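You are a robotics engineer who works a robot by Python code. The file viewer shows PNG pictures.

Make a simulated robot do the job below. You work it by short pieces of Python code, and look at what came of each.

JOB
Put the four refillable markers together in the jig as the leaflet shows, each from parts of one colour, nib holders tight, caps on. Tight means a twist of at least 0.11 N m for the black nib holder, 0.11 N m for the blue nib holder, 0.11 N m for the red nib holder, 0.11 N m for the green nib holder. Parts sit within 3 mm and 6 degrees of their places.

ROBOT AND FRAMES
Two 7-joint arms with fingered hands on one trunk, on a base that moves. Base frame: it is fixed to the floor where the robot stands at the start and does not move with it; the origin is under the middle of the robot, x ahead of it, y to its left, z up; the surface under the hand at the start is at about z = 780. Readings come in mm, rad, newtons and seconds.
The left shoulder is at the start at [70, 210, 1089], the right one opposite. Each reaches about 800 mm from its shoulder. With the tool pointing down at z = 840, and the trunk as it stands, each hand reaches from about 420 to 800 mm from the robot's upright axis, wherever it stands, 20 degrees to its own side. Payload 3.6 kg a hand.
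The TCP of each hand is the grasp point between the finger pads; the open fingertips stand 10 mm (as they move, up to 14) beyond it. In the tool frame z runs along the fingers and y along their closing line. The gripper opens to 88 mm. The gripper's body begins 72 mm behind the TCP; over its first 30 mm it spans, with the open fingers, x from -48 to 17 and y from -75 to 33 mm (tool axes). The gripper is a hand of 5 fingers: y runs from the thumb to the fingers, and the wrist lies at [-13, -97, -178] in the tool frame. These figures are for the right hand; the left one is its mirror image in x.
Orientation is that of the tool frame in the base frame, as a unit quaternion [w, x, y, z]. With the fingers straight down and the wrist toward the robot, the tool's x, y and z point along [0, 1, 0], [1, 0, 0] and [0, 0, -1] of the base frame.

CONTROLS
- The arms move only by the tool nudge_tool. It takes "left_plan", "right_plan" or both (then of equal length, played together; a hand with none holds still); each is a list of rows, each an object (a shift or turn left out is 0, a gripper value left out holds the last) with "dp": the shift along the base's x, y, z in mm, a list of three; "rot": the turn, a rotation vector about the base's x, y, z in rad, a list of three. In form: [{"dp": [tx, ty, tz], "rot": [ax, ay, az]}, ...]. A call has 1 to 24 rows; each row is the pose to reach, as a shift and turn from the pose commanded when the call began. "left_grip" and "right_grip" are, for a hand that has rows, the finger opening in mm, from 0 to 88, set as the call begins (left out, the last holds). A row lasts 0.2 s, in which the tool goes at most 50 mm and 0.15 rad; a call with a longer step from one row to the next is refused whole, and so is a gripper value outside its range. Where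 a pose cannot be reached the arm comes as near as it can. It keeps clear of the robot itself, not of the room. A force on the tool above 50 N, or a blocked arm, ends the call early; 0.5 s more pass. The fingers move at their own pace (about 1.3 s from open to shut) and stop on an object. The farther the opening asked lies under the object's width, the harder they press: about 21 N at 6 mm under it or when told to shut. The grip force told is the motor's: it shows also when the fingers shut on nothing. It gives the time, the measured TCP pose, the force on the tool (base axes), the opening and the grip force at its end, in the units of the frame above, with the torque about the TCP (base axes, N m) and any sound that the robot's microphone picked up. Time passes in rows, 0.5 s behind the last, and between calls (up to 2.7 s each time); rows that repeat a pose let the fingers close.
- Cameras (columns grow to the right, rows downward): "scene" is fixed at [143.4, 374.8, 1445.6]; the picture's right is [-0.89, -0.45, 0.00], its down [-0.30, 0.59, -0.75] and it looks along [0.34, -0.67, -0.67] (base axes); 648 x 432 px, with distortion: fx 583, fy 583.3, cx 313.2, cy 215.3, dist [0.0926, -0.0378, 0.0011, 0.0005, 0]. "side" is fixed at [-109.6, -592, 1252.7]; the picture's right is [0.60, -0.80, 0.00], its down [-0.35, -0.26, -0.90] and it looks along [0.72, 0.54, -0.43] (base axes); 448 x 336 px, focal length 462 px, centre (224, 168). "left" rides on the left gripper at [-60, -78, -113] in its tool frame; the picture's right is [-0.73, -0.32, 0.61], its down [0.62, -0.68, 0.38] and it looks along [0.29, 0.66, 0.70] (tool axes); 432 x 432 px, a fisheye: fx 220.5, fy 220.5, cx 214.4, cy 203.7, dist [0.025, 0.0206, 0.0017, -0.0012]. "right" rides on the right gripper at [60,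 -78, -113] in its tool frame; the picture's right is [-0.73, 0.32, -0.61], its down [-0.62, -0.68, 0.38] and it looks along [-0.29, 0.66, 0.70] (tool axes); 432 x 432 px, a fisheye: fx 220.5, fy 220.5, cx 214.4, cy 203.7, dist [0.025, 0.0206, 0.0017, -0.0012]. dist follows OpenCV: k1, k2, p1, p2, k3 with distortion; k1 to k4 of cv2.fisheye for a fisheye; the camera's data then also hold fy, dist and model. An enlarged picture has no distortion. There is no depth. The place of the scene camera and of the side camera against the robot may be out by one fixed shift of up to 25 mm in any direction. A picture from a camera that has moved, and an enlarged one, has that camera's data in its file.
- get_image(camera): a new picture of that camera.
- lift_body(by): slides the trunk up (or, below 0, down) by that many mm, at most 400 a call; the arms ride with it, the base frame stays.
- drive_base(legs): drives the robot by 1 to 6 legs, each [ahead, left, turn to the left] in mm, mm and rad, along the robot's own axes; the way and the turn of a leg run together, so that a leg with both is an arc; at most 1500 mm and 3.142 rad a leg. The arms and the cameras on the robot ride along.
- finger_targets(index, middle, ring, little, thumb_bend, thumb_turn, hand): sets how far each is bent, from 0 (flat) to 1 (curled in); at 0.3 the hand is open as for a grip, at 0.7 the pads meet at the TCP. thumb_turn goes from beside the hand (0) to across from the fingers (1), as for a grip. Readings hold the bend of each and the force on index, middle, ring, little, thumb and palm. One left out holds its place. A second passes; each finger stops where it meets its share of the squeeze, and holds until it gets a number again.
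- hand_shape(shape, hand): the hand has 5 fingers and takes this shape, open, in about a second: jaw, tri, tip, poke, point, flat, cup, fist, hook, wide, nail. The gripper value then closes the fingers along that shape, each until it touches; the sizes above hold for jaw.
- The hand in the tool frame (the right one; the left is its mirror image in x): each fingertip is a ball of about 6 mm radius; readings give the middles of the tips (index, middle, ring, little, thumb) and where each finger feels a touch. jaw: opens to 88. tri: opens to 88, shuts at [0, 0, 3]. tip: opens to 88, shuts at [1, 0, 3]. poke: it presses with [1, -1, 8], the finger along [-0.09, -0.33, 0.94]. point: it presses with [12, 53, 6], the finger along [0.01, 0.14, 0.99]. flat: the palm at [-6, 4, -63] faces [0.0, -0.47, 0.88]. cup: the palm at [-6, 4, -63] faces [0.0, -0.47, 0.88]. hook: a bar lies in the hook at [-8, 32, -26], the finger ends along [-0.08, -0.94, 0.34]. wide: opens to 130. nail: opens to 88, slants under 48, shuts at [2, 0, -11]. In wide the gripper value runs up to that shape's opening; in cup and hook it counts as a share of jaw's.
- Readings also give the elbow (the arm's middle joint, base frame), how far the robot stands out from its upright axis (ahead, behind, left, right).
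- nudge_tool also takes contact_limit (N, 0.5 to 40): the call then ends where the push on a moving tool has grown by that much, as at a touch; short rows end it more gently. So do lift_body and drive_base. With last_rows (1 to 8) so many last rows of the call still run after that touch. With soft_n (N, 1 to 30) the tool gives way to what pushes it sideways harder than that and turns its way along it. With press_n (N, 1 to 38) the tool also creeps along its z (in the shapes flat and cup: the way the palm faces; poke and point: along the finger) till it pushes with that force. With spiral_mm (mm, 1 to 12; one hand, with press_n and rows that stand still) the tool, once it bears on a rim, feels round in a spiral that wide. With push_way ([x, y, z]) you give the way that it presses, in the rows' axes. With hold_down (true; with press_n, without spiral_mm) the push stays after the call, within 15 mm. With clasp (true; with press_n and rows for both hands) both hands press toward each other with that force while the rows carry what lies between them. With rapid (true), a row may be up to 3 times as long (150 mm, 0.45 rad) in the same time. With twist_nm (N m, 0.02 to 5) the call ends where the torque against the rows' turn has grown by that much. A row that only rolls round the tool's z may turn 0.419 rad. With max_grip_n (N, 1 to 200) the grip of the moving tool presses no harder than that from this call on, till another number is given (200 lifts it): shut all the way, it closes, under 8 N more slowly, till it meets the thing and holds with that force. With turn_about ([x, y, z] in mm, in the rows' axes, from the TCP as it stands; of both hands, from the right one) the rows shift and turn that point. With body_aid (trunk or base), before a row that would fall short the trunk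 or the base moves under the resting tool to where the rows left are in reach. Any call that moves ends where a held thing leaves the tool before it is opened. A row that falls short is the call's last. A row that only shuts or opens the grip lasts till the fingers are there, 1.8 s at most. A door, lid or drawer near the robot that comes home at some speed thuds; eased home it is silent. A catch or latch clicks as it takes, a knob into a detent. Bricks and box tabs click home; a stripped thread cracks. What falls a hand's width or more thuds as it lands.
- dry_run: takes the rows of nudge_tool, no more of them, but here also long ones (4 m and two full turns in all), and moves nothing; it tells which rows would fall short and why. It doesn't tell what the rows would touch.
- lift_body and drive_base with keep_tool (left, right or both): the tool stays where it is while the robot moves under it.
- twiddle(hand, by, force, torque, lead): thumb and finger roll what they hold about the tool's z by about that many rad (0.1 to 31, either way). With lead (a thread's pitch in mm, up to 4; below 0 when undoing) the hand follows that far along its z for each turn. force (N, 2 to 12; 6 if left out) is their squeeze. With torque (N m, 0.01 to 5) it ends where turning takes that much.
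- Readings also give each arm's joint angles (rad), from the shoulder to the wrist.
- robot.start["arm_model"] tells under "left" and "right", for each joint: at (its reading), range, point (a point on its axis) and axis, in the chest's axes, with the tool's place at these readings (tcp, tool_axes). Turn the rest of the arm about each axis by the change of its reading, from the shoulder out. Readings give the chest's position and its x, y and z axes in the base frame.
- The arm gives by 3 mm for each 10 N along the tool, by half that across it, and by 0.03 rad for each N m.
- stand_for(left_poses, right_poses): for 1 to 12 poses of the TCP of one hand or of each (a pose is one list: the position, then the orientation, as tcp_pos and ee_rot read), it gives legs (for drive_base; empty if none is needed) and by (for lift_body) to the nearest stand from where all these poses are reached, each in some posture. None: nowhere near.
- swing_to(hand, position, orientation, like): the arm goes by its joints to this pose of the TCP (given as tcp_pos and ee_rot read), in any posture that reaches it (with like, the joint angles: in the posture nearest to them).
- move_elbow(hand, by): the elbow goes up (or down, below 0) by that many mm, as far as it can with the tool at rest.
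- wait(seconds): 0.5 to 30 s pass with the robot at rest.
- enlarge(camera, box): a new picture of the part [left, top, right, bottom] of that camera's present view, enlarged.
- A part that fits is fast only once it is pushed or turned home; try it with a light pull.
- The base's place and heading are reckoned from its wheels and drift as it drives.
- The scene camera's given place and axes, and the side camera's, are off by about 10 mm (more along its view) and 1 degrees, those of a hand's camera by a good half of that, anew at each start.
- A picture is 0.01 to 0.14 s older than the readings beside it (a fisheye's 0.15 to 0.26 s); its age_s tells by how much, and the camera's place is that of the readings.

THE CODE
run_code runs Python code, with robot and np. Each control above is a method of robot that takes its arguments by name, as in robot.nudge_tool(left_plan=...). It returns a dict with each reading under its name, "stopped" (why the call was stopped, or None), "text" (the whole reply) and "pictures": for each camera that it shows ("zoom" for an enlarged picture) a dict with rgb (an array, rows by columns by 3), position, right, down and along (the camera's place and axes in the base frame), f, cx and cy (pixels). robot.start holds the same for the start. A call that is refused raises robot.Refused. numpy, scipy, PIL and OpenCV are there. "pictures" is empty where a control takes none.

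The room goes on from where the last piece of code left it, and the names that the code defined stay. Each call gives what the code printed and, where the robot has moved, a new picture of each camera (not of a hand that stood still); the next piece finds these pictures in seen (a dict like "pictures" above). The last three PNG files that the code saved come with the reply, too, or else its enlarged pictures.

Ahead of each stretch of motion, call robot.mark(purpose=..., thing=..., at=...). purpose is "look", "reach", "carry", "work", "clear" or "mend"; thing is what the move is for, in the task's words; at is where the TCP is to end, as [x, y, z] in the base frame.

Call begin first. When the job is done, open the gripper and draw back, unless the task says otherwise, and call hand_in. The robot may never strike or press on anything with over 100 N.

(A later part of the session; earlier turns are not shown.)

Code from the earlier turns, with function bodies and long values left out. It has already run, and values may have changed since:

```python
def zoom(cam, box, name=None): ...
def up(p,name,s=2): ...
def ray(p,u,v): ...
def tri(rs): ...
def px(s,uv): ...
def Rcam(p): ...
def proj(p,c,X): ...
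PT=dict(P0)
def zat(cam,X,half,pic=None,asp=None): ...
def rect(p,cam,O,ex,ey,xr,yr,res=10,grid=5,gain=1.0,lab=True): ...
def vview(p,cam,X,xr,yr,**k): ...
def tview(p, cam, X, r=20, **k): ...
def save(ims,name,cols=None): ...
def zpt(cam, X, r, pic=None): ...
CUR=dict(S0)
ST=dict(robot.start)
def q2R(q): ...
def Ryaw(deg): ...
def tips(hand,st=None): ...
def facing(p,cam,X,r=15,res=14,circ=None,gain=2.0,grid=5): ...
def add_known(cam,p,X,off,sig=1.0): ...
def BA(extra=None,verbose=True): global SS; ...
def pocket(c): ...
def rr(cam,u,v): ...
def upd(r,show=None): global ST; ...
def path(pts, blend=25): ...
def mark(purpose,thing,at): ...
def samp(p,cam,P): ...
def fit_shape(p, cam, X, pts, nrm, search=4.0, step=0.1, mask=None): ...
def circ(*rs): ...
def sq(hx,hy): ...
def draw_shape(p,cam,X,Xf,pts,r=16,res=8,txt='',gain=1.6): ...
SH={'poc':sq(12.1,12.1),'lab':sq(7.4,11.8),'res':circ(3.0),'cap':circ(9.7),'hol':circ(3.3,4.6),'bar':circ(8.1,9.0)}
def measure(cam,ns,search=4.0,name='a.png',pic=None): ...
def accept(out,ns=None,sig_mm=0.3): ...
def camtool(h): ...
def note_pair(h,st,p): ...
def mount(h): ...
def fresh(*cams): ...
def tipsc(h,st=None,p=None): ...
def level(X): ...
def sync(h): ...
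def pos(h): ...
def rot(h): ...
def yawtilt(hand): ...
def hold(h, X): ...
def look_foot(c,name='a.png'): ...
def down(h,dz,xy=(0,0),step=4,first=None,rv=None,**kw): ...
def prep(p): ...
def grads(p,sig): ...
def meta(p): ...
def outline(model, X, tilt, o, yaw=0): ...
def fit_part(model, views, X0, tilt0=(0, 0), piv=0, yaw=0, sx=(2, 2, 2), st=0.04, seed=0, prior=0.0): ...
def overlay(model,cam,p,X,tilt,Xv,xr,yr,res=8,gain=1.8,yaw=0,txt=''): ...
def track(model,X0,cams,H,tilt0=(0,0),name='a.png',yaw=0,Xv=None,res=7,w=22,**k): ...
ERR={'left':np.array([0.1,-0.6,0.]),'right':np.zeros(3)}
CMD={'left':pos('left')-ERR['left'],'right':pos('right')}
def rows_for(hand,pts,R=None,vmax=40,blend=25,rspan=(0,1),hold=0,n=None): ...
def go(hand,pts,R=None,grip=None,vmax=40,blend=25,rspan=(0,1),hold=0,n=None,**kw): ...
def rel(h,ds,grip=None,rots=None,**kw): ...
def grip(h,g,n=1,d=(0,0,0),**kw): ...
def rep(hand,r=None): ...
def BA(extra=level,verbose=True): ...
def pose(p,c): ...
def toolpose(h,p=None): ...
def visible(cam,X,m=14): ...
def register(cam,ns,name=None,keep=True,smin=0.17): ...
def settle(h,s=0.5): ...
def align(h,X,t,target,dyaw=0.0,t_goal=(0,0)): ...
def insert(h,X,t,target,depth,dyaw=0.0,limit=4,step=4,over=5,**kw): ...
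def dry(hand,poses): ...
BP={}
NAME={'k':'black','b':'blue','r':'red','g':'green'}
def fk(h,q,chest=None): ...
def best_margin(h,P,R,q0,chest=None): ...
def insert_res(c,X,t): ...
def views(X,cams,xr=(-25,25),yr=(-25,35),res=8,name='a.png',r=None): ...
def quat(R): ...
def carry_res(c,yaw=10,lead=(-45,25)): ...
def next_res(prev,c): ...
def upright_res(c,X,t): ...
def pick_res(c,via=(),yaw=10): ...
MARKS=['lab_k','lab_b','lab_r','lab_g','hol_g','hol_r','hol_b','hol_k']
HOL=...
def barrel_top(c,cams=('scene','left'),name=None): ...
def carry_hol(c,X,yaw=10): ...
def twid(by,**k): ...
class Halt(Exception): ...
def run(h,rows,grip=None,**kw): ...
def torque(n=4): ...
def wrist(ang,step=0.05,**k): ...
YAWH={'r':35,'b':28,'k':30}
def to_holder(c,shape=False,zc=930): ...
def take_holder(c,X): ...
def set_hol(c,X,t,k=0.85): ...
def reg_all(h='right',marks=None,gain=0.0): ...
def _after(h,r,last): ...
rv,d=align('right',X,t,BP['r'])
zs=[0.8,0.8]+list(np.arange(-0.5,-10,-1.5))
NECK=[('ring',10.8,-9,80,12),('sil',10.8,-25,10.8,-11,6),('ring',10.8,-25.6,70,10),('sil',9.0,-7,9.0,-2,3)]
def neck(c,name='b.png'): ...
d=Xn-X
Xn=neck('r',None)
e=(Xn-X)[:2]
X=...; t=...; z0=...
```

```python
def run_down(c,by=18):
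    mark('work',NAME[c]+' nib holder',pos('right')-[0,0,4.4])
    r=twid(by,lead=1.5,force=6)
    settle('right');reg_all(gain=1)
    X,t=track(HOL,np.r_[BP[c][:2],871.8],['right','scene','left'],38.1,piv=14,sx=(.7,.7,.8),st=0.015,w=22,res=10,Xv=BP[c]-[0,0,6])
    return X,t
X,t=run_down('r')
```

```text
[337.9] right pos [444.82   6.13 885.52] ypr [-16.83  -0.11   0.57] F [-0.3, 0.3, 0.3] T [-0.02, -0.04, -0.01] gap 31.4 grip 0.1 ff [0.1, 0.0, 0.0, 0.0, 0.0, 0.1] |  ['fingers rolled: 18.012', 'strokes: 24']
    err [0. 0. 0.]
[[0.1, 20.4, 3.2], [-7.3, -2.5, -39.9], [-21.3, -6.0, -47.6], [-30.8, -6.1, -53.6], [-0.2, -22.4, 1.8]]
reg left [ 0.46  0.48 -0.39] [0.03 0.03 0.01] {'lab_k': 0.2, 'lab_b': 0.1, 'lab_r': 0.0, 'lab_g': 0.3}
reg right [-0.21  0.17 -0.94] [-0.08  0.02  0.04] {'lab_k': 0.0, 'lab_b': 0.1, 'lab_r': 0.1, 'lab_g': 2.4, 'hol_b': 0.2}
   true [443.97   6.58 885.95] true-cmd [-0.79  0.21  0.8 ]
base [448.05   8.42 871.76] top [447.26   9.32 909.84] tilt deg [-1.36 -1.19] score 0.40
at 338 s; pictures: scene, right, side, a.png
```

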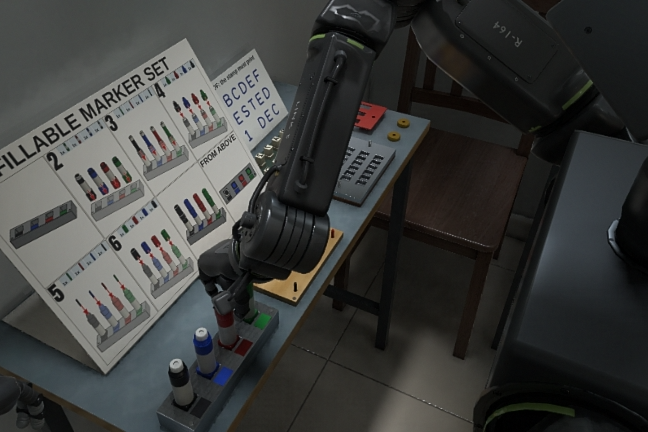

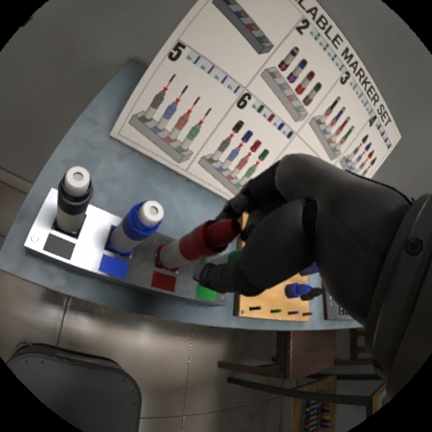

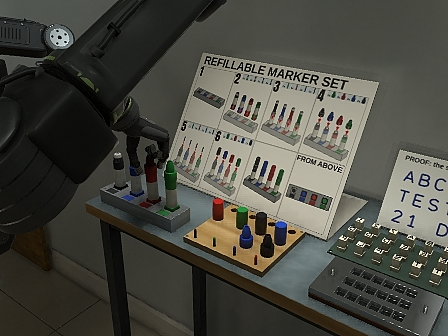

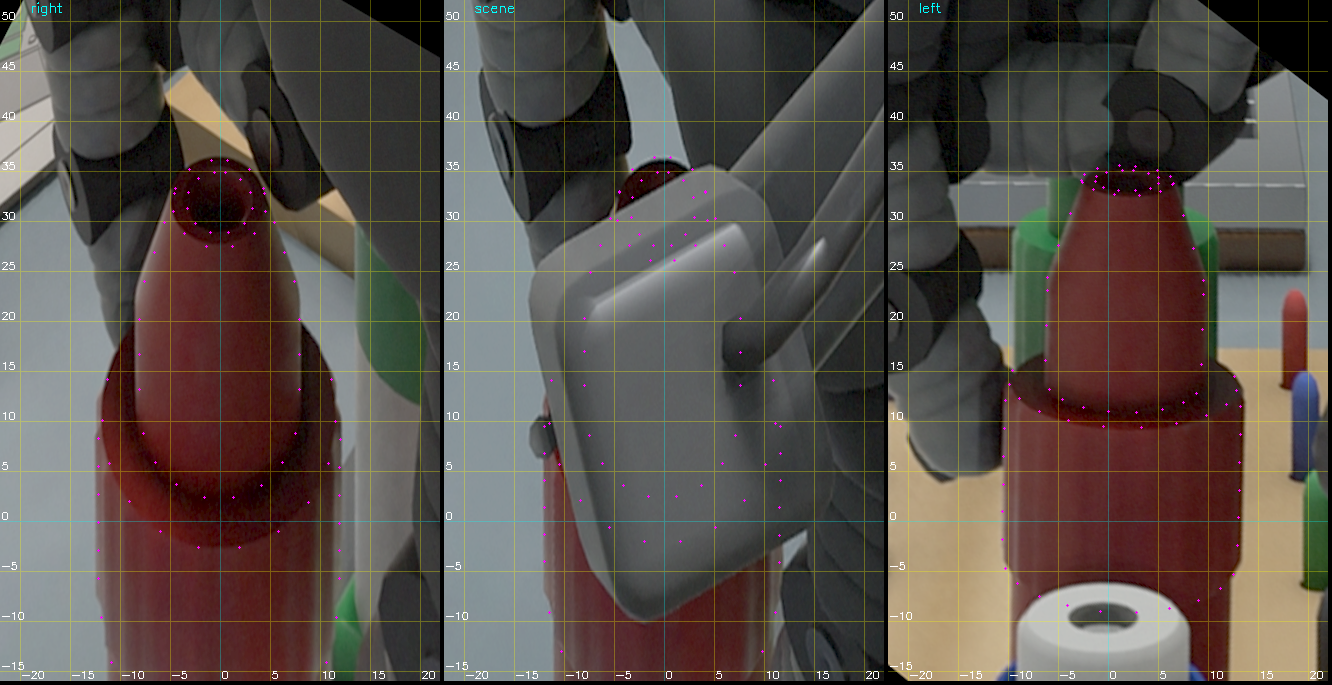

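```python
mark('clear','red nib holder',CMD['right']+[3,0,45])
def to_holder(c,zc=935,first=(0,0,0)):
    p0=CMD['right']+first;T=np.r_[PT['hol_'+c][:2],812]
    pts=([p0+[0,0,6]] if np.any(first) else [])+[[p0[0],p0[1],zc],[T[0],T[1],zc],T]
    mark('reach',NAME[c]+' nib holder',T-[0,0,2])
    go('right',pts,Ryaw(YAWH[c]),grip=37,blend=([3] if np.any(first) else [])+[14,65],vmax=42,rspan=(0.18,0.72))
    settle('right');reg_all(gain=0.3)
    X,t=track(HOL,PT['hol_'+c]-[0,0,38.3],['right','scene'],38.1,piv=14,sx=(.4,.4,.3),st=0.003,w=30,res=8,name='b.png',prior=0.003)
    return X
X=to_holder('b',first=np.array([3,0,0.]))
for c in 'gr':
    Xh,th=track(HOL,np.r_[BP[c][:2],871.5],['scene','left'],38.1,piv=14,sx=(.9,.9,.5),st=0.01,name=None)
```

```text
[342.3] right pos [ 453.28 -212.36  809.96] ypr [27.95  0.2  -0.3 ] F [0.3, 0.3, -0.1] T [0.01, 0.02, -0.04] gap 36.2 grip 0.0 ff [0.0, 0.0, 0.0, 0.1, 0.0, 0.0] |  
    err [-1.82 -1.49 -1.17]
reg left [ 0.38  1.57 -0.2 ] [0.01 0.03 0.04] {'lab_k': 0.3, 'lab_b': 0.1, 'lab_r': 0.0, 'lab_g': 0.3}
reg right [ 0.43 -0.88 -0.86] [0.07 0.   0.1 ] {'lab_g': 0.1, 'hol_b': 0.1}
   true [ 453.3  -211.67  811.24] true-cmd [-1.32 -0.83 -0.76]
base [ 454.58 -211.03  792.94] top [ 454.6  -211.01  831.04] tilt deg [-0.03  0.03] score 0.52
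base [449.28 -41.27 871.19] top [449.4  -41.41 909.29] tilt deg [0.21 0.19] score 0.59
base [449.28   6.54 871.36] top [449.35   6.54 909.46] tilt deg [0.  0.1] score 0.66
at 343 s; pictures: scene, right, side, b.png
```

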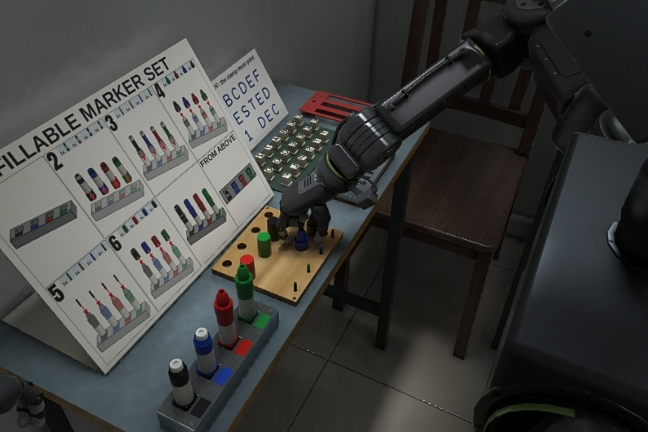

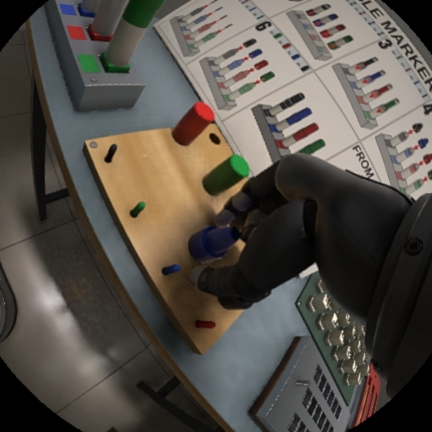

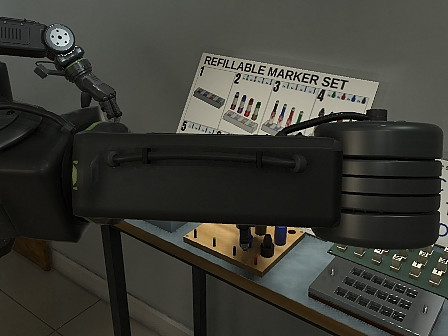

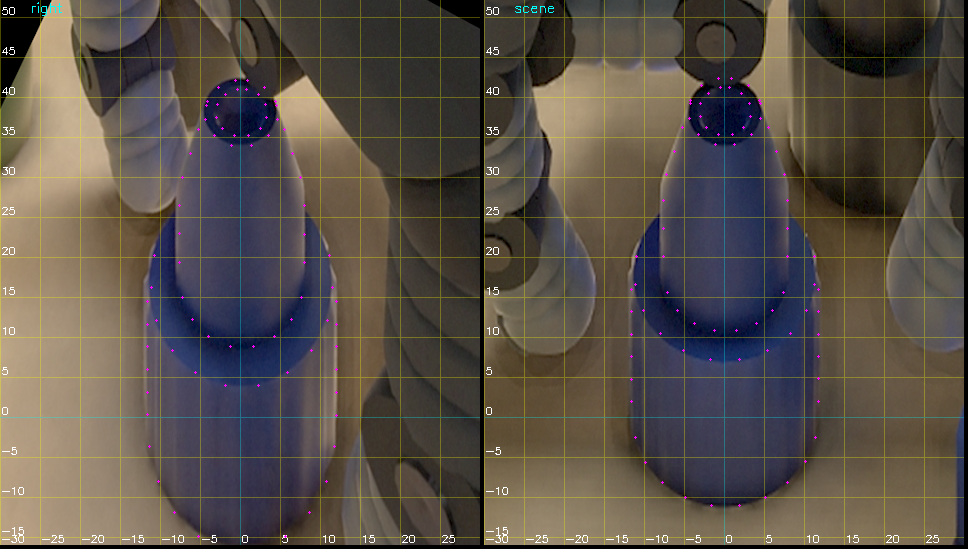

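```python
def carry_hol(c,X,yaw=10):
    b=hold('right',X);Rt=Ryaw(yaw);p0=CMD['right']
    T=BP[c]+[0,0,11]-Rt.apply(b)
    mark('carry',NAME[c]+' nib holder',T-[0,0,16])
    zc=942
    go('right',[[p0[0],p0[1],zc],[T[0],T[1],zc],T],Rt,blend=[55,22],rspan=(0.2,0.85),vmax=40)
    settle('right');reg_all()
    F=pos('right')+rot('right').apply(b)
    X,t=track(HOL,F,['right','scene','left'],38.1,piv=14,sx=(.7,.7,.5),st=0.03,name=None)
    X,t=track(HOL,X,['right','scene','left'],38.1,tilt0=t,piv=14,sx=(.4,.4,.4),st=0.012,w=22,res=10,Xv=BP[c]+[0,0,6]);print('barrel',BP[c])
    return X,t
def take_holder(c,X):
    d=np.r_[X[:2],809.8]-pos('right');print('d',d)
    assert np.linalg.norm(d)<6
    rel('right',[d*0.85],grip=31)
    grip('right',0,max_grip_n=8)
    MARKS.remove('hol_'+c)
    return carry_hol(c,X)
barrel_top('b');barrel_top('k')
X,t=take_holder('b',X)
```

```text
base [448.77  54.19 880.97] top [448.77  54.19 886.97] tilt deg [ 0.06 -0.03] score 0.63
base [448.91 102.4  881.08] top [448.92 102.4  887.08] tilt deg [-0.    0.03] score 0.55
d [ 1.29  0.64 -1.44]
[343.6] right pos [ 453.7  -211.45  809.41] ypr [28.01  0.25 -0.3 ] F [-0.2, 0.4, 0.5] T [-0.01, -0.02, 0.0] gap 30.0 grip 0.2 ff [0.1, 0.1, 0.0, 0.0, 0.0, 0.1] |  
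    err [-1.56 -0.28 -0.89]
[345.1] right pos [ 453.7  -211.43  809.42] ypr [28.02  0.25 -0.3 ] F [-0.6, -0.2, 0.0] T [-0.01, -0.03, 0.01] gap 17.0 grip 7.7 ff [7.5, 0.1, 0.1, 0.0, 7.5, 0.0] |  
    err [-1.56 -0.27 -0.89]
    tips [[1.3, 14.6, 4.1], [-6.3, -3.0, -45.5], [-20.9, -6.3, -50.6], [-29.8, -6.9, -55.9], [0.0, -16.4, 2.0]]
[349.0] right pos [446.36  52.98 908.46] ypr [10.44 -0.15 -0.13] F [-0.1, -0.4, 0.2] T [0.0, 0.03, 0.02] gap 17.0 grip 7.5 ff [7.4, 0.1, 0.0, 0.0, 7.3, 0.0] |  
    err [-0.64 -0.38 -0.19]
reg left [ 0.74  0.33 -0.32] [0.   0.05 0.01] {'lab_k': 0.2, 'lab_b': 0.1, 'lab_r': 0.1, 'lab_g': 0.2}
reg right [ 0.05 -1.45  0.15] [0.04 0.02 0.06] {'lab_k': 0.1, 'lab_b': 0.1, 'lab_r': 0.1, 'lab_g': 0.1}
   true [447.43  54.01 908.88] true-cmd [-0.29 -0.01  0.46]
base [446.5   53.3  892.33] top [446.41  53.6  930.43] tilt deg [-0.46 -0.14] score 0.53
base [446.46  53.37 892.31] top [446.41  53.54 930.41] tilt deg [-0.25 -0.07] score 0.53
barrel [448.77  54.19 880.95]
at 350 s; pictures: scene, right, side, a.png
```

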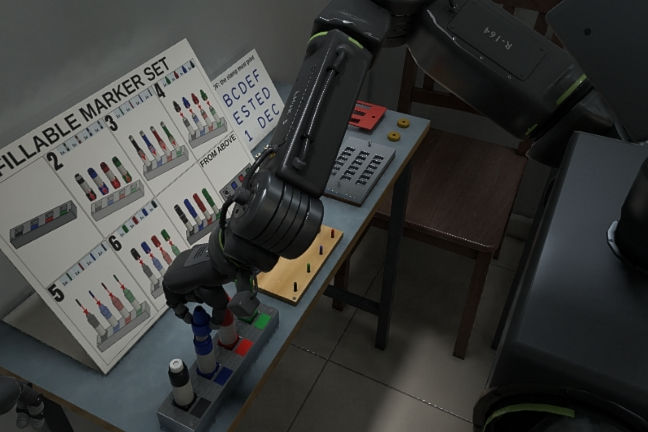

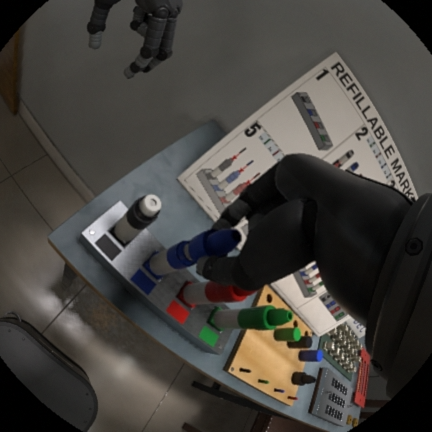

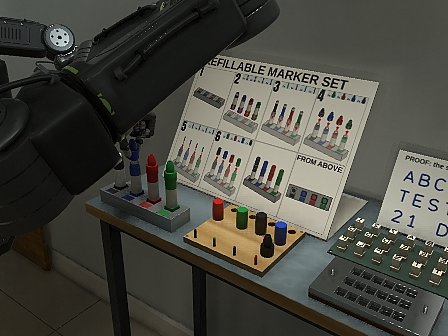

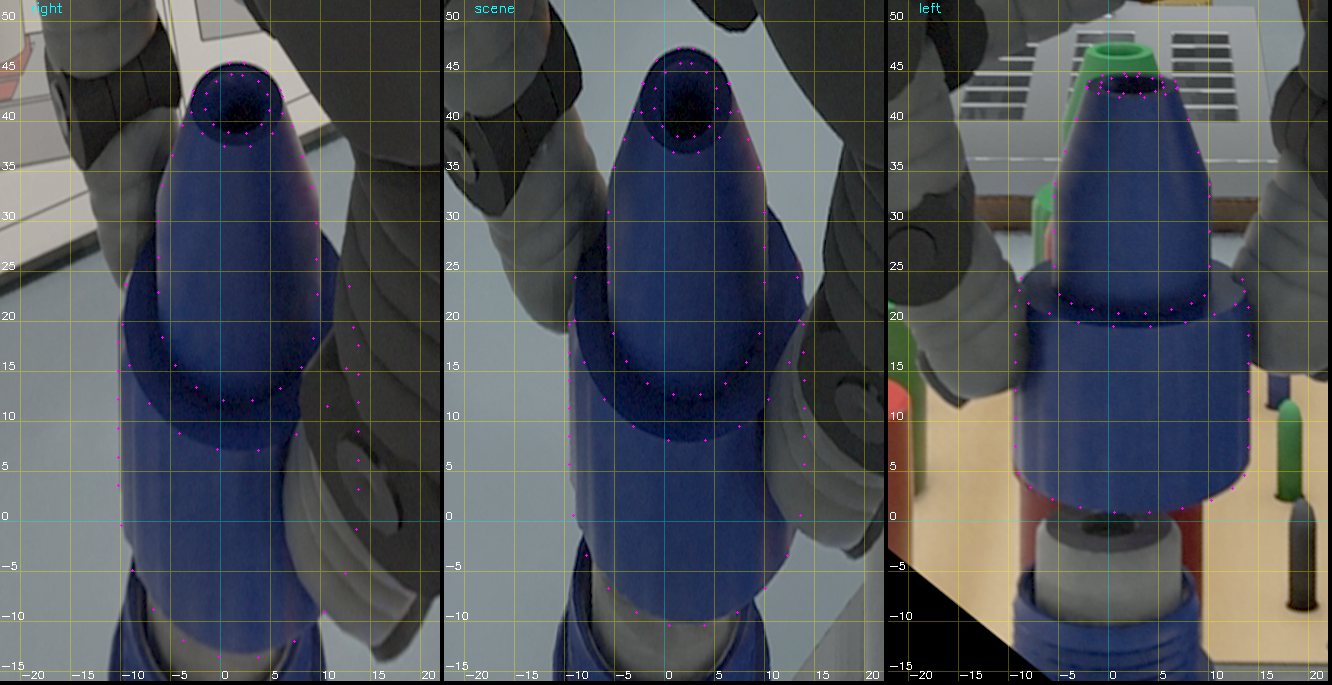

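```python
def set_hol(c,X,t):
    rv,d=align('right',X,t,BP[c]+[0,0,2.5])
    if np.linalg.norm(np.degrees(t))<1.2: rv=rv*0;d=BP[c]+[0,0,2.5]-X
    dc=d+0.7*(pos('right')-CMD['right'])
    rel('right',[[dc[0],dc[1],dc[2]*k] for k in(0.15,0.55,1)],rots=[rv]*3,contact_limit=3)
    for it in range(3):
        settle('right');reg_all(gain=0.5)
        Xn=neck(c,None)
        X,t=track(HOL,BP[c]+[0,0,2.5],['right','scene','left'],38.1,piv=14,sx=(.9,.9,.7),st=0.015,name=None)
        e=(Xn-X)[:2];print('off',e)
        if np.linalg.norm(e)<0.9: break
        rel('right',[[e[0]*.9,e[1]*.9,0]])
    else: raise Halt('not centred')
    z0=pos('right')[2]-X[2]
    rel('right',[[e[0]*.7,e[1]*.7,z] for z in np.arange(-1,-13,-1.5)],contact_limit=3)
    settle('right');reg_all(gain=0.5);rep('right')
    return track(HOL,np.r_[BP[c][:2],pos('right')[2]-z0],['right','scene','left'],38.1,piv=14,sx=(.9,.9,.5),st=0.02,w=22,res=10,Xv=BP[c])
X,t=set_hol('b',X,t)
```

```text
[350.8] right pos [449.14  56.22 897.95] ypr [10.47 -0.02  0.02] F [0.4, -0.3, 0.1] T [0.01, 0.01, -0.04] gap 18.7 grip 7.6 ff [8.2, 0.0, 0.1, 0.1, 8.2, 0.0] |  
    err [-1.11  0.72 -1.46]
reg left [ 0.73  0.3  -0.32] [-0.01  0.05 -0.  ] {'lab_k': 0.2, 'lab_b': 0.1, 'lab_r': 0.1, 'lab_g': 0.2}
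reg right [ 1.2  -0.18 -0.47] [-0.03  0.08 -0.  ] {'lab_k': 0.1, 'lab_b': 0.1, 'lab_r': 0.1, 'lab_g': 0.2}
   true [449.38  55.24 899.09] true-cmd [-0.45  0.4  -0.8 ]
base [449.03  54.22 881.35] top [449.03  54.2  885.35] tilt deg [0.3  0.06] score 0.48
base [447.96  55.36 883.44] top [448.04  55.55 921.53] tilt deg [-0.3   0.12] score 0.52
off [ 1.07 -1.14]
[351.9] right pos [450.03  53.35 898.61] ypr [10.39 -0.15 -0.05] F [0.3, 0.3, -0.7] T [0.0, 0.03, 0.0] gap 18.7 grip 7.8 ff [7.6, 0.0, 0.0, 0.1, 7.6, 0.0] |  
    err [ 0.05 -0.19 -0.98]
reg left [ 0.7   0.32 -0.3 ] [0.   0.05 0.01] {'lab_k': 0.2, 'lab_b': 0.1, 'lab_r': 0.0, 'lab_g': 0.1}
reg right [ 0.16 -0.95 -0.47] [0.02 0.02 0.02] {'lab_k': 0.2, 'lab_b': 0.1, 'lab_r': 0.0, 'lab_g': 0.2}
   true [450.4   53.91 899.46] true-cmd [-0.17 -0.11 -0.02]
base [449.06  54.26 881.38] top [449.07  54.23 885.38] tilt deg [0.37 0.12] score 0.50
base [449.01  53.76 883.67] top [449.08  53.99 921.77] tilt deg [-0.33  0.1 ] score 0.53
off [0.05 0.5 ]
[354.0] right pos [450.96  54.09 894.59] ypr [10.37 -0.07 -0.03] F [-0.4, -0.9, 1.6] T [0.01, 0.02, 0.02] gap 18.6 grip 8.6 ff [8.0, 0.0, 0.0, 0.0, 7.9, 0.1] | stopped in row 6 (right hand): the force on the tool changed by as much as was asked 
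    err [-0.09  0.08  0.  ]
reg left [ 0.76  0.14 -0.18] [-0.03  0.07  0.02] {'lab_k': 0.2, 'lab_b': 0.0, 'lab_r': 0.1, 'lab_g': 0.1}
reg right [ 1.13 -1.5  -0.26] [0.03 0.08 0.  ] {'lab_k': 0.2, 'lab_b': 0.1, 'lab_r': 0.0, 'lab_g': 0.2}
   true [451.47  54.63 895.63] true-cmd [ 0.96  0.32 -0.02]
[354.5] right pos [451.47  54.63 895.63] ypr [10.37 -0.19 -0.11] F [0.4, 0.4, 1.0] T [0.02, 0.05, 0.0] gap 18.6 grip 8.0 ff [8.0, 0.0, 0.1, 0.0, 8.0, 0.1] |  
base [450.2   54.17 880.23] top [450.93  54.01 918.33] tilt deg [0.23 1.09] score 0.53
at 355 s; pictures: scene, right, side, a.png
```

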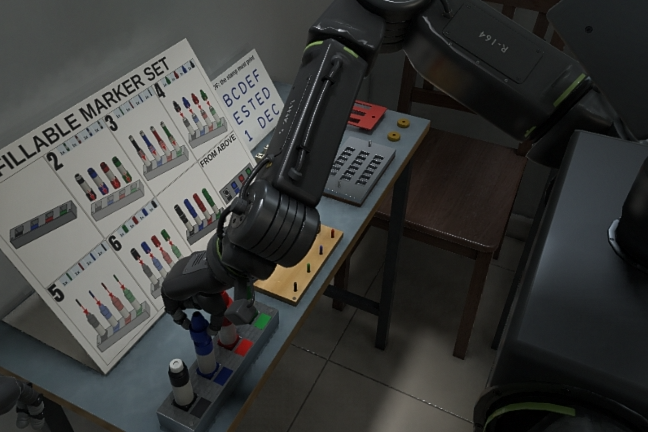

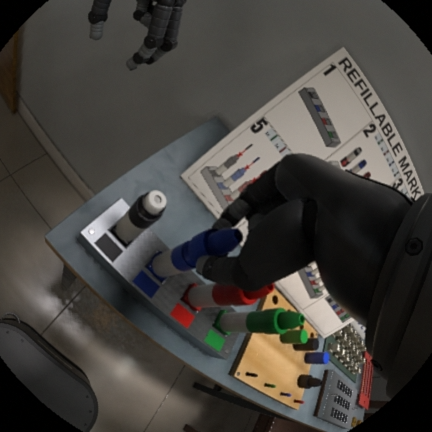

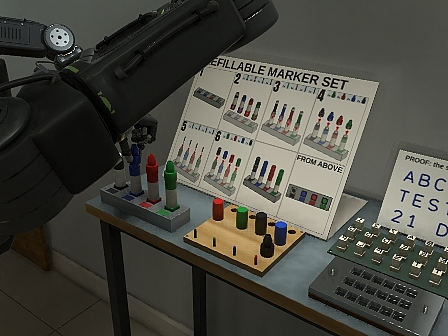

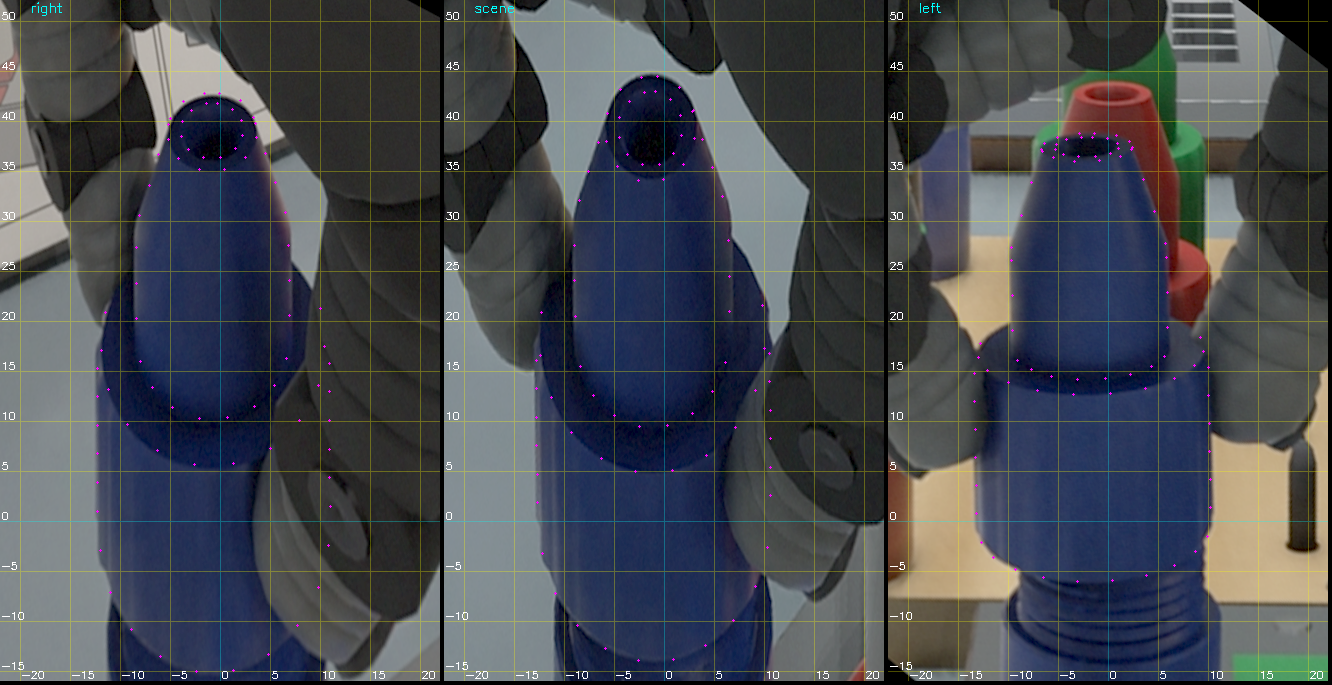

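```python
def fine_set(c,X,zb):
    for it in range(3):
        settle('right');reg_all(gain=0.5)
        Xn=neck(c,None)
        X,t=track(HOL,np.r_[BP[c][:2],zb],['right','scene','left'],38.1,piv=14,sx=(.9,.9,.7),st=0.015,name=None)
        e=(Xn-X)[:2];print('off',e)
        if np.linalg.norm(e)<0.8 and X[2]<882.8: break
        rel('right',[[e[0]*.9,e[1]*.9,min(0,882-X[2])]]);zb=min(X[2],882)
    else: raise Halt('not centred')
    z0=pos('right')[2]-X[2]
    rel('right',[[e[0]*.7,e[1]*.7,z] for z in np.arange(-0.7,-12,-1.4)],contact_limit=3)
    settle('right');reg_all(gain=0.5);rep('right')
    return track(HOL,np.r_[BP[c][:2],pos('right')[2]-z0],['right','scene','left'],38.1,piv=14,sx=(.9,.9,.5),st=0.02,w=22,res=10,Xv=BP[c])
mark('mend','blue nib holder',np.r_[BP['b'][:2],891.5])
rel('right',[[0,0,2.2],[-1.2,0,2.2]])
X,t=fine_set('b',X,882)
```

```text
[355.2] right pos [450.43  54.36 897.58] ypr [10.48 -0.21 -0.07] F [-0.3, 0.1, -1.0] T [-0.01, -0.02, 0.02] gap 18.6 grip 8.2 ff [7.8, 0.1, 0.1, 0.0, 7.6, 0.0] |  
    err [ 0.02 -0.29 -0.6 ]
reg left [ 0.71  0.3  -0.31] [-0.01  0.04 -0.  ] {'lab_k': 0.2, 'lab_b': 0.1, 'lab_r': 0.1, 'lab_g': 0.2}
reg right [-0.41 -0.04 -0.44] [-0.04 -0.02  0.06] {'lab_k': 0.1, 'lab_b': 0.1, 'lab_r': 0.1, 'lab_g': 0.2}
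   true [449.85  54.62 897.67] true-cmd [ 0.05  0.15 -0.17]
base [449.1   54.39 881.47] top [449.1   54.38 885.47] tilt deg [0.12 0.06] score 0.48
base [448.62  53.95 881.67] top [448.9   54.5  919.77] tilt deg [-0.83  0.42] score 0.52
off [0.48 0.44]
[357.7] right pos [449.74  53.79 890.57] ypr [10.33 -0.03 -0.15] F [-0.5, 0.6, 1.0] T [-0.03, 0.0, -0.01] gap 18.8 grip 8.6 ff [7.9, 0.0, 0.0, 0.1, 8.1, 0.0] | stopped in row 8 (right hand): the force on the tool changed by as much as was asked 
    err [-0.89 -0.16  0.  ]
reg left [ 0.76  0.34 -0.33] [-0.01  0.05 -0.  ] {'lab_k': 0.2, 'lab_b': 0.1, 'lab_r': 0.1, 'lab_g': 0.2}
reg right [-0.13 -0.39 -0.75] [-0.02 -0.    0.04] {'lab_k': 0.2, 'lab_b': 0.0, 'lab_r': 0.0, 'lab_g': 0.2}
   true [449.86  55.13 891.64] true-cmd [-0.3   0.27  0.76]
[358.2] right pos [449.86  55.13 891.64] ypr [10.41 -0.2  -0.04] F [-0.1, -0.9, 2.2] T [-0.02, 0.0, 0.0] gap 18.8 grip 7.7 ff [8.1, 0.0, 0.0, 0.1, 7.9, 0.0] |  
base [448.36  54.65 876.32] top [448.39  55.02 914.42] tilt deg [-0.55  0.05] score 0.54
at 358 s; pictures: scene, right, side, a.png
```

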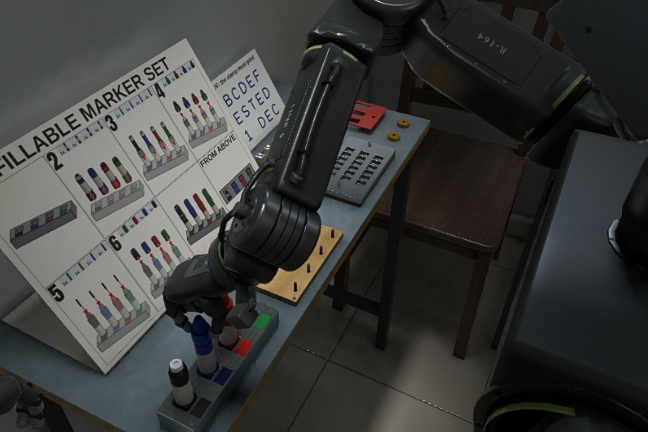

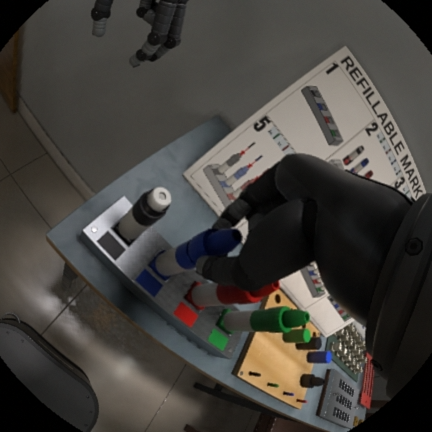

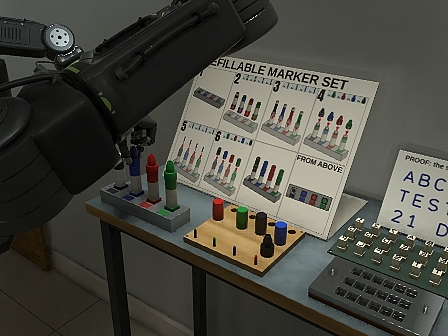

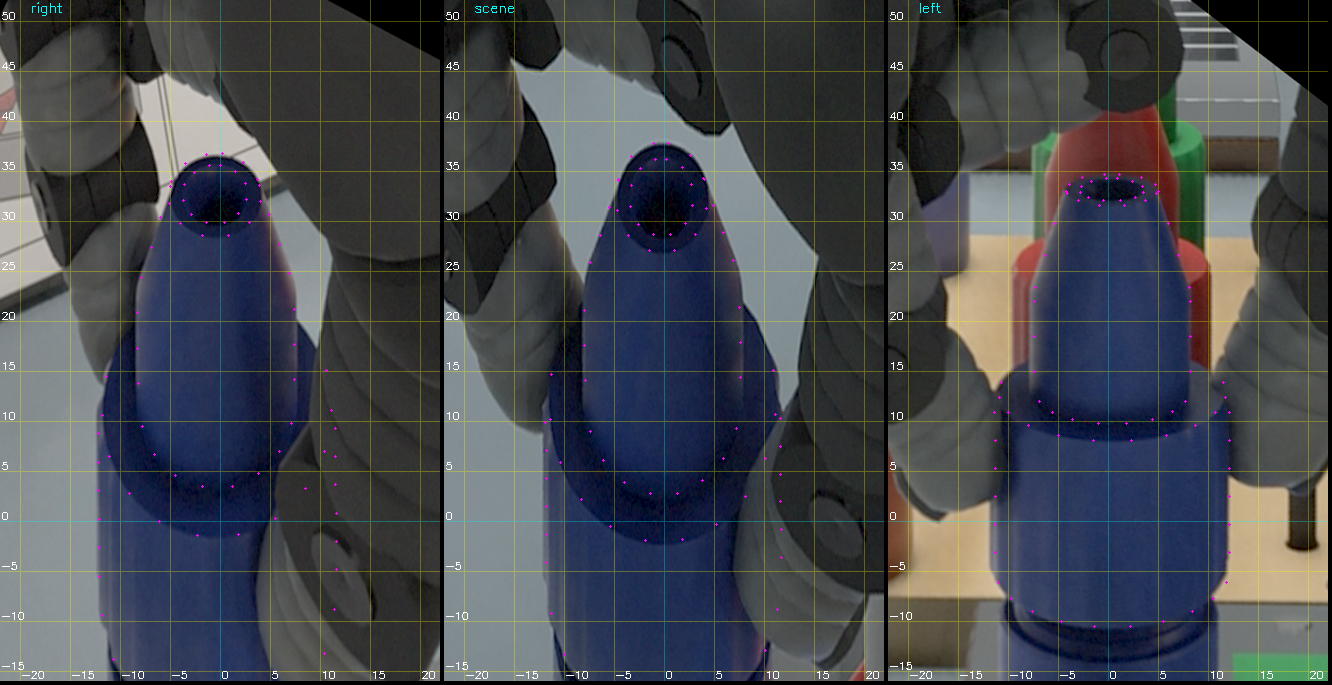

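```python
X,t=run_down('b',by=14)
```

```text
[396.2] right pos [451.08  54.46 888.58] ypr [ 9.89 -0.13 -0.08] F [-0.4, 0.1, 0.5] T [-0.03, 0.03, -0.04] gap 25.9 grip 0.0 ff [0.1, 0.0, 0.0, 0.1, 0.0, 0.1] |  ['fingers rolled: 13.998', 'strokes: 19']
    err [0. 0. 0.]
[[4.4, 17.6, 4.4], [-6.8, -2.5, -42.7], [-20.7, -5.0, -49.8], [-31.6, -4.4, -55.0], [-5.7, -19.6, 2.6]]
reg left [ 0.72  0.32 -0.29] [-0.01  0.05  0.  ] {'lab_k': 0.1, 'lab_b': 0.1, 'lab_r': 0.1, 'lab_g': 0.2}
reg right [-0.37  0.18 -0.72] [-0.05 -0.03  0.01] {'lab_k': 0.1, 'lab_b': 0.0, 'lab_r': 0.1, 'lab_g': 0.1}
   true [450.18  54.68 888.69] true-cmd [-0.46  0.44  0.15]
base [448.8   54.64 872.05] top [448.7   54.95 910.15] tilt deg [-0.46 -0.16] score 0.51
at 397 s; pictures: scene, right, side, a.png
```

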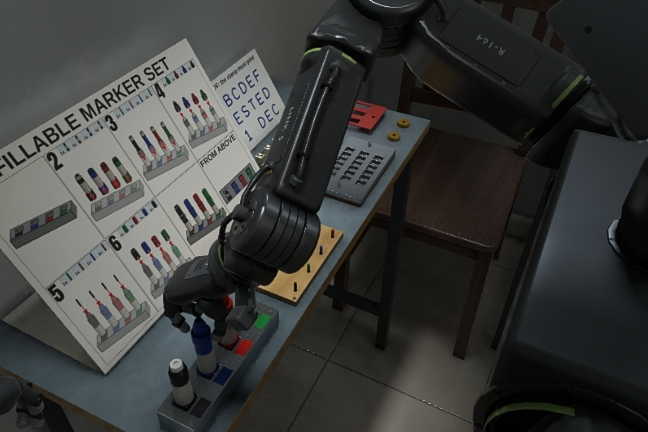

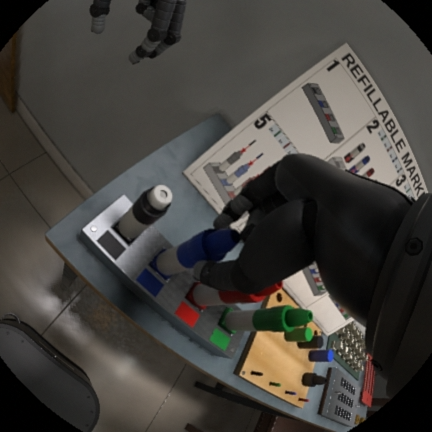

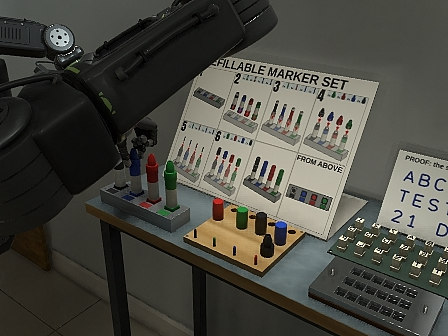

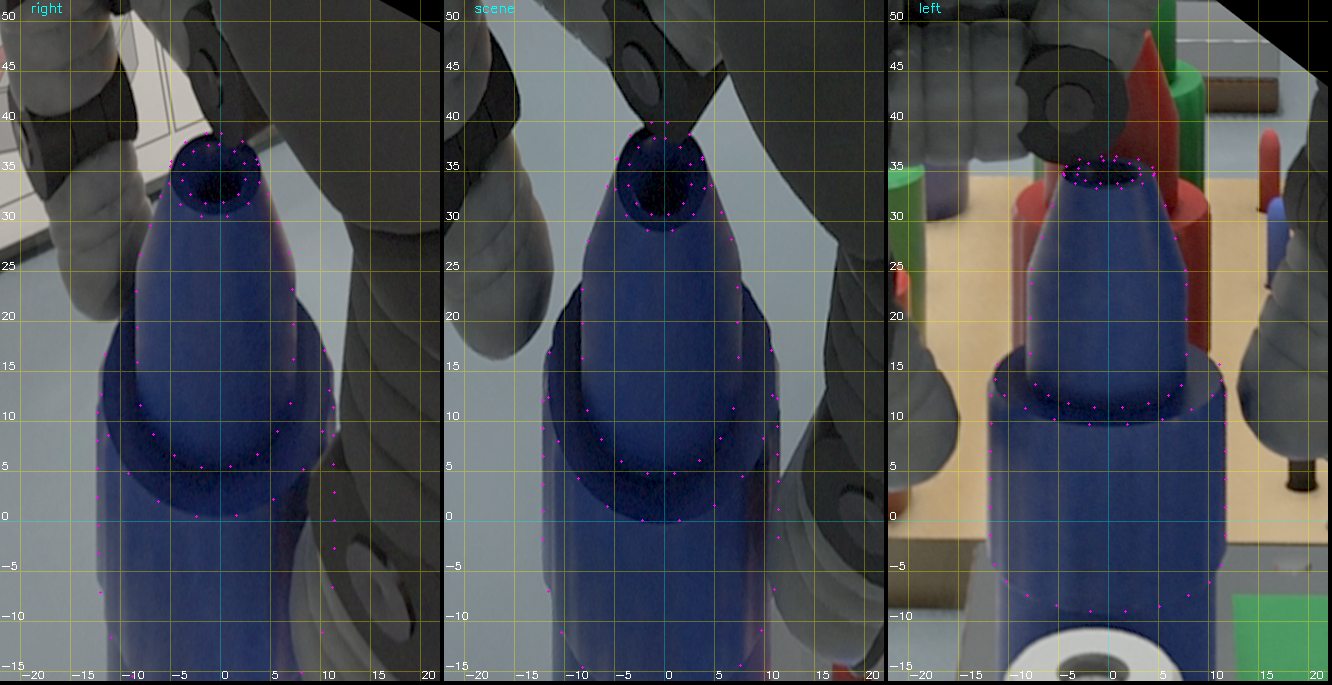

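```python
X,t=run_down('b',by=1.5)
```

```text
[409.5] right pos [451.47  54.74 888.31] ypr [ 9.91 -0.18 -0.16] F [0.6, 0.1, 0.7] T [0.03, -0.02, 0.04] gap 26.9 grip 0.0 ff [0.0, 0.0, 0.1, 0.0, 0.1, 0.0] |  ['fingers rolled: 1.501', 'strokes: 5']
    err [0. 0. 0.]
[[7.4, 18.6, 3.5], [-7.1, -2.1, -42.7], [-20.9, -5.9, -47.9], [-29.6, -6.5, -54.1], [-7.1, -18.3, 2.0]]
reg left [ 0.72  0.34 -0.31] [-0.    0.05  0.01] {'lab_k': 0.2, 'lab_b': 0.1, 'lab_r': 0.1, 'lab_g': 0.2}
reg right [-0.95  0.37 -0.63] [-0.07 -0.05  0.03] {'lab_k': 0.0, 'lab_b': 0.0, 'lab_r': 0.1, 'lab_g': 0.1}
   true [450.21  55.19 887.99] true-cmd [-0.42  0.33  0.03]
base [448.92  54.85 871.79] top [449.06  55.46 909.89] tilt deg [-0.91  0.21] score 0.48
at 410 s; pictures: scene, side, a.png
```

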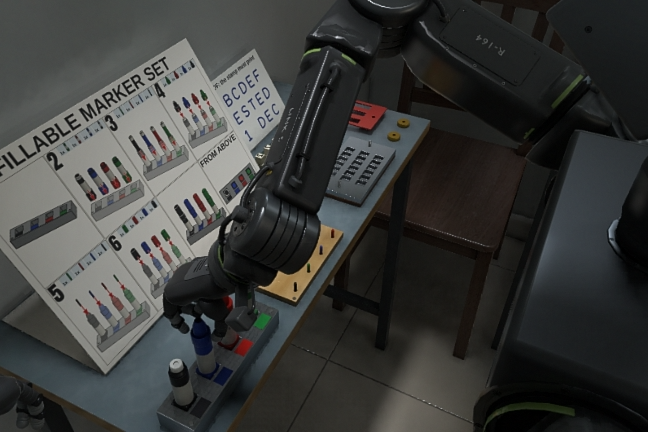

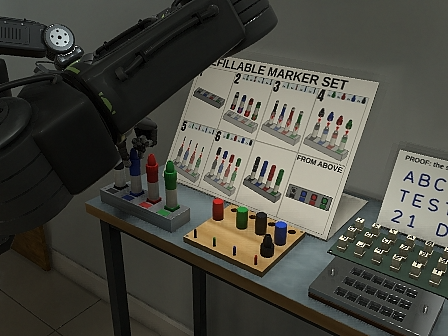

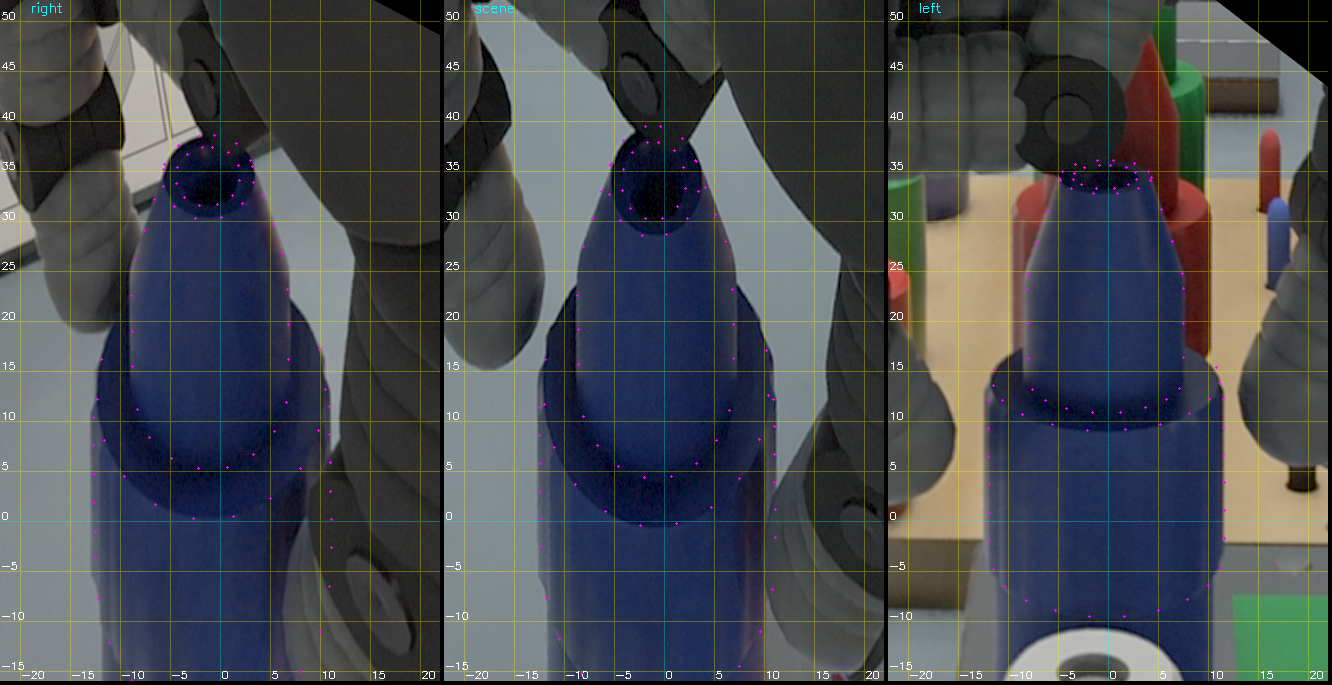

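```python
mark('clear','blue nib holder',CMD['right']+[0,0,45])
SH['hle']=circ(7.65)
for c in 'rkgb': PT['hle_'+c]=np.r_[PT['res_'+c][:2],792.9]
M,_=measure('scene',['hle_r','hle_k','hle_g','hle_b'],search=1.5,name='c.png')
MARKS+=['hle_r','hle_k','hle_g','hle_b']
X=to_holder('k')
for c in 'grb':
    Xh,th=track(HOL,np.r_[BP[c][:2],871.5],['scene','left'],38.1,piv=14,sx=(.9,.9,.5),st=0.01,name=None)
```

```text
[414.5] right pos [ 454.1  -256.11  811.06] ypr [30.26  0.26  0.1 ] F [-0.2, -0.2, -0.1] T [-0.01, -0.01, 0.0] gap 36.5 grip 0.1 ff [0.0, 0.0, 0.1, 0.0, 0.0, 0.0] |  
    err [-0.76 -1.9  -0.02]
reg left [ 0.42  0.06 -0.44] [ 0.05  0.04 -0.01] {'lab_k': 0.2, 'lab_b': 0.0, 'lab_r': 0.1, 'lab_g': 0.2}
reg right [ 0.02 -0.75 -0.59] [ 0.05 -0.    0.09] {'lab_g': 0.1, 'hol_k': 0.2, 'hle_r': 0.2, 'hle_k': 0.0}
   true [ 453.92 -255.38  811.9 ] true-cmd [-0.74 -1.62 -0.1 ]
base [ 454.39 -254.    793.13] top [ 454.47 -253.95  831.23] tilt deg [-0.07  0.13] score 0.56
base [449.31 -41.29 871.21] top [449.33 -41.36 909.31] tilt deg [0.1  0.03] score 0.58
base [449.37   6.52 871.22] top [449.35   6.42 909.32] tilt deg [ 0.16 -0.03] score 0.60
base [449.14  54.63 871.19] top [449.18  54.66 909.29] tilt deg [-0.04  0.06] score 0.64
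at 415 s; pictures: scene, right, side, c.png, b.png
```

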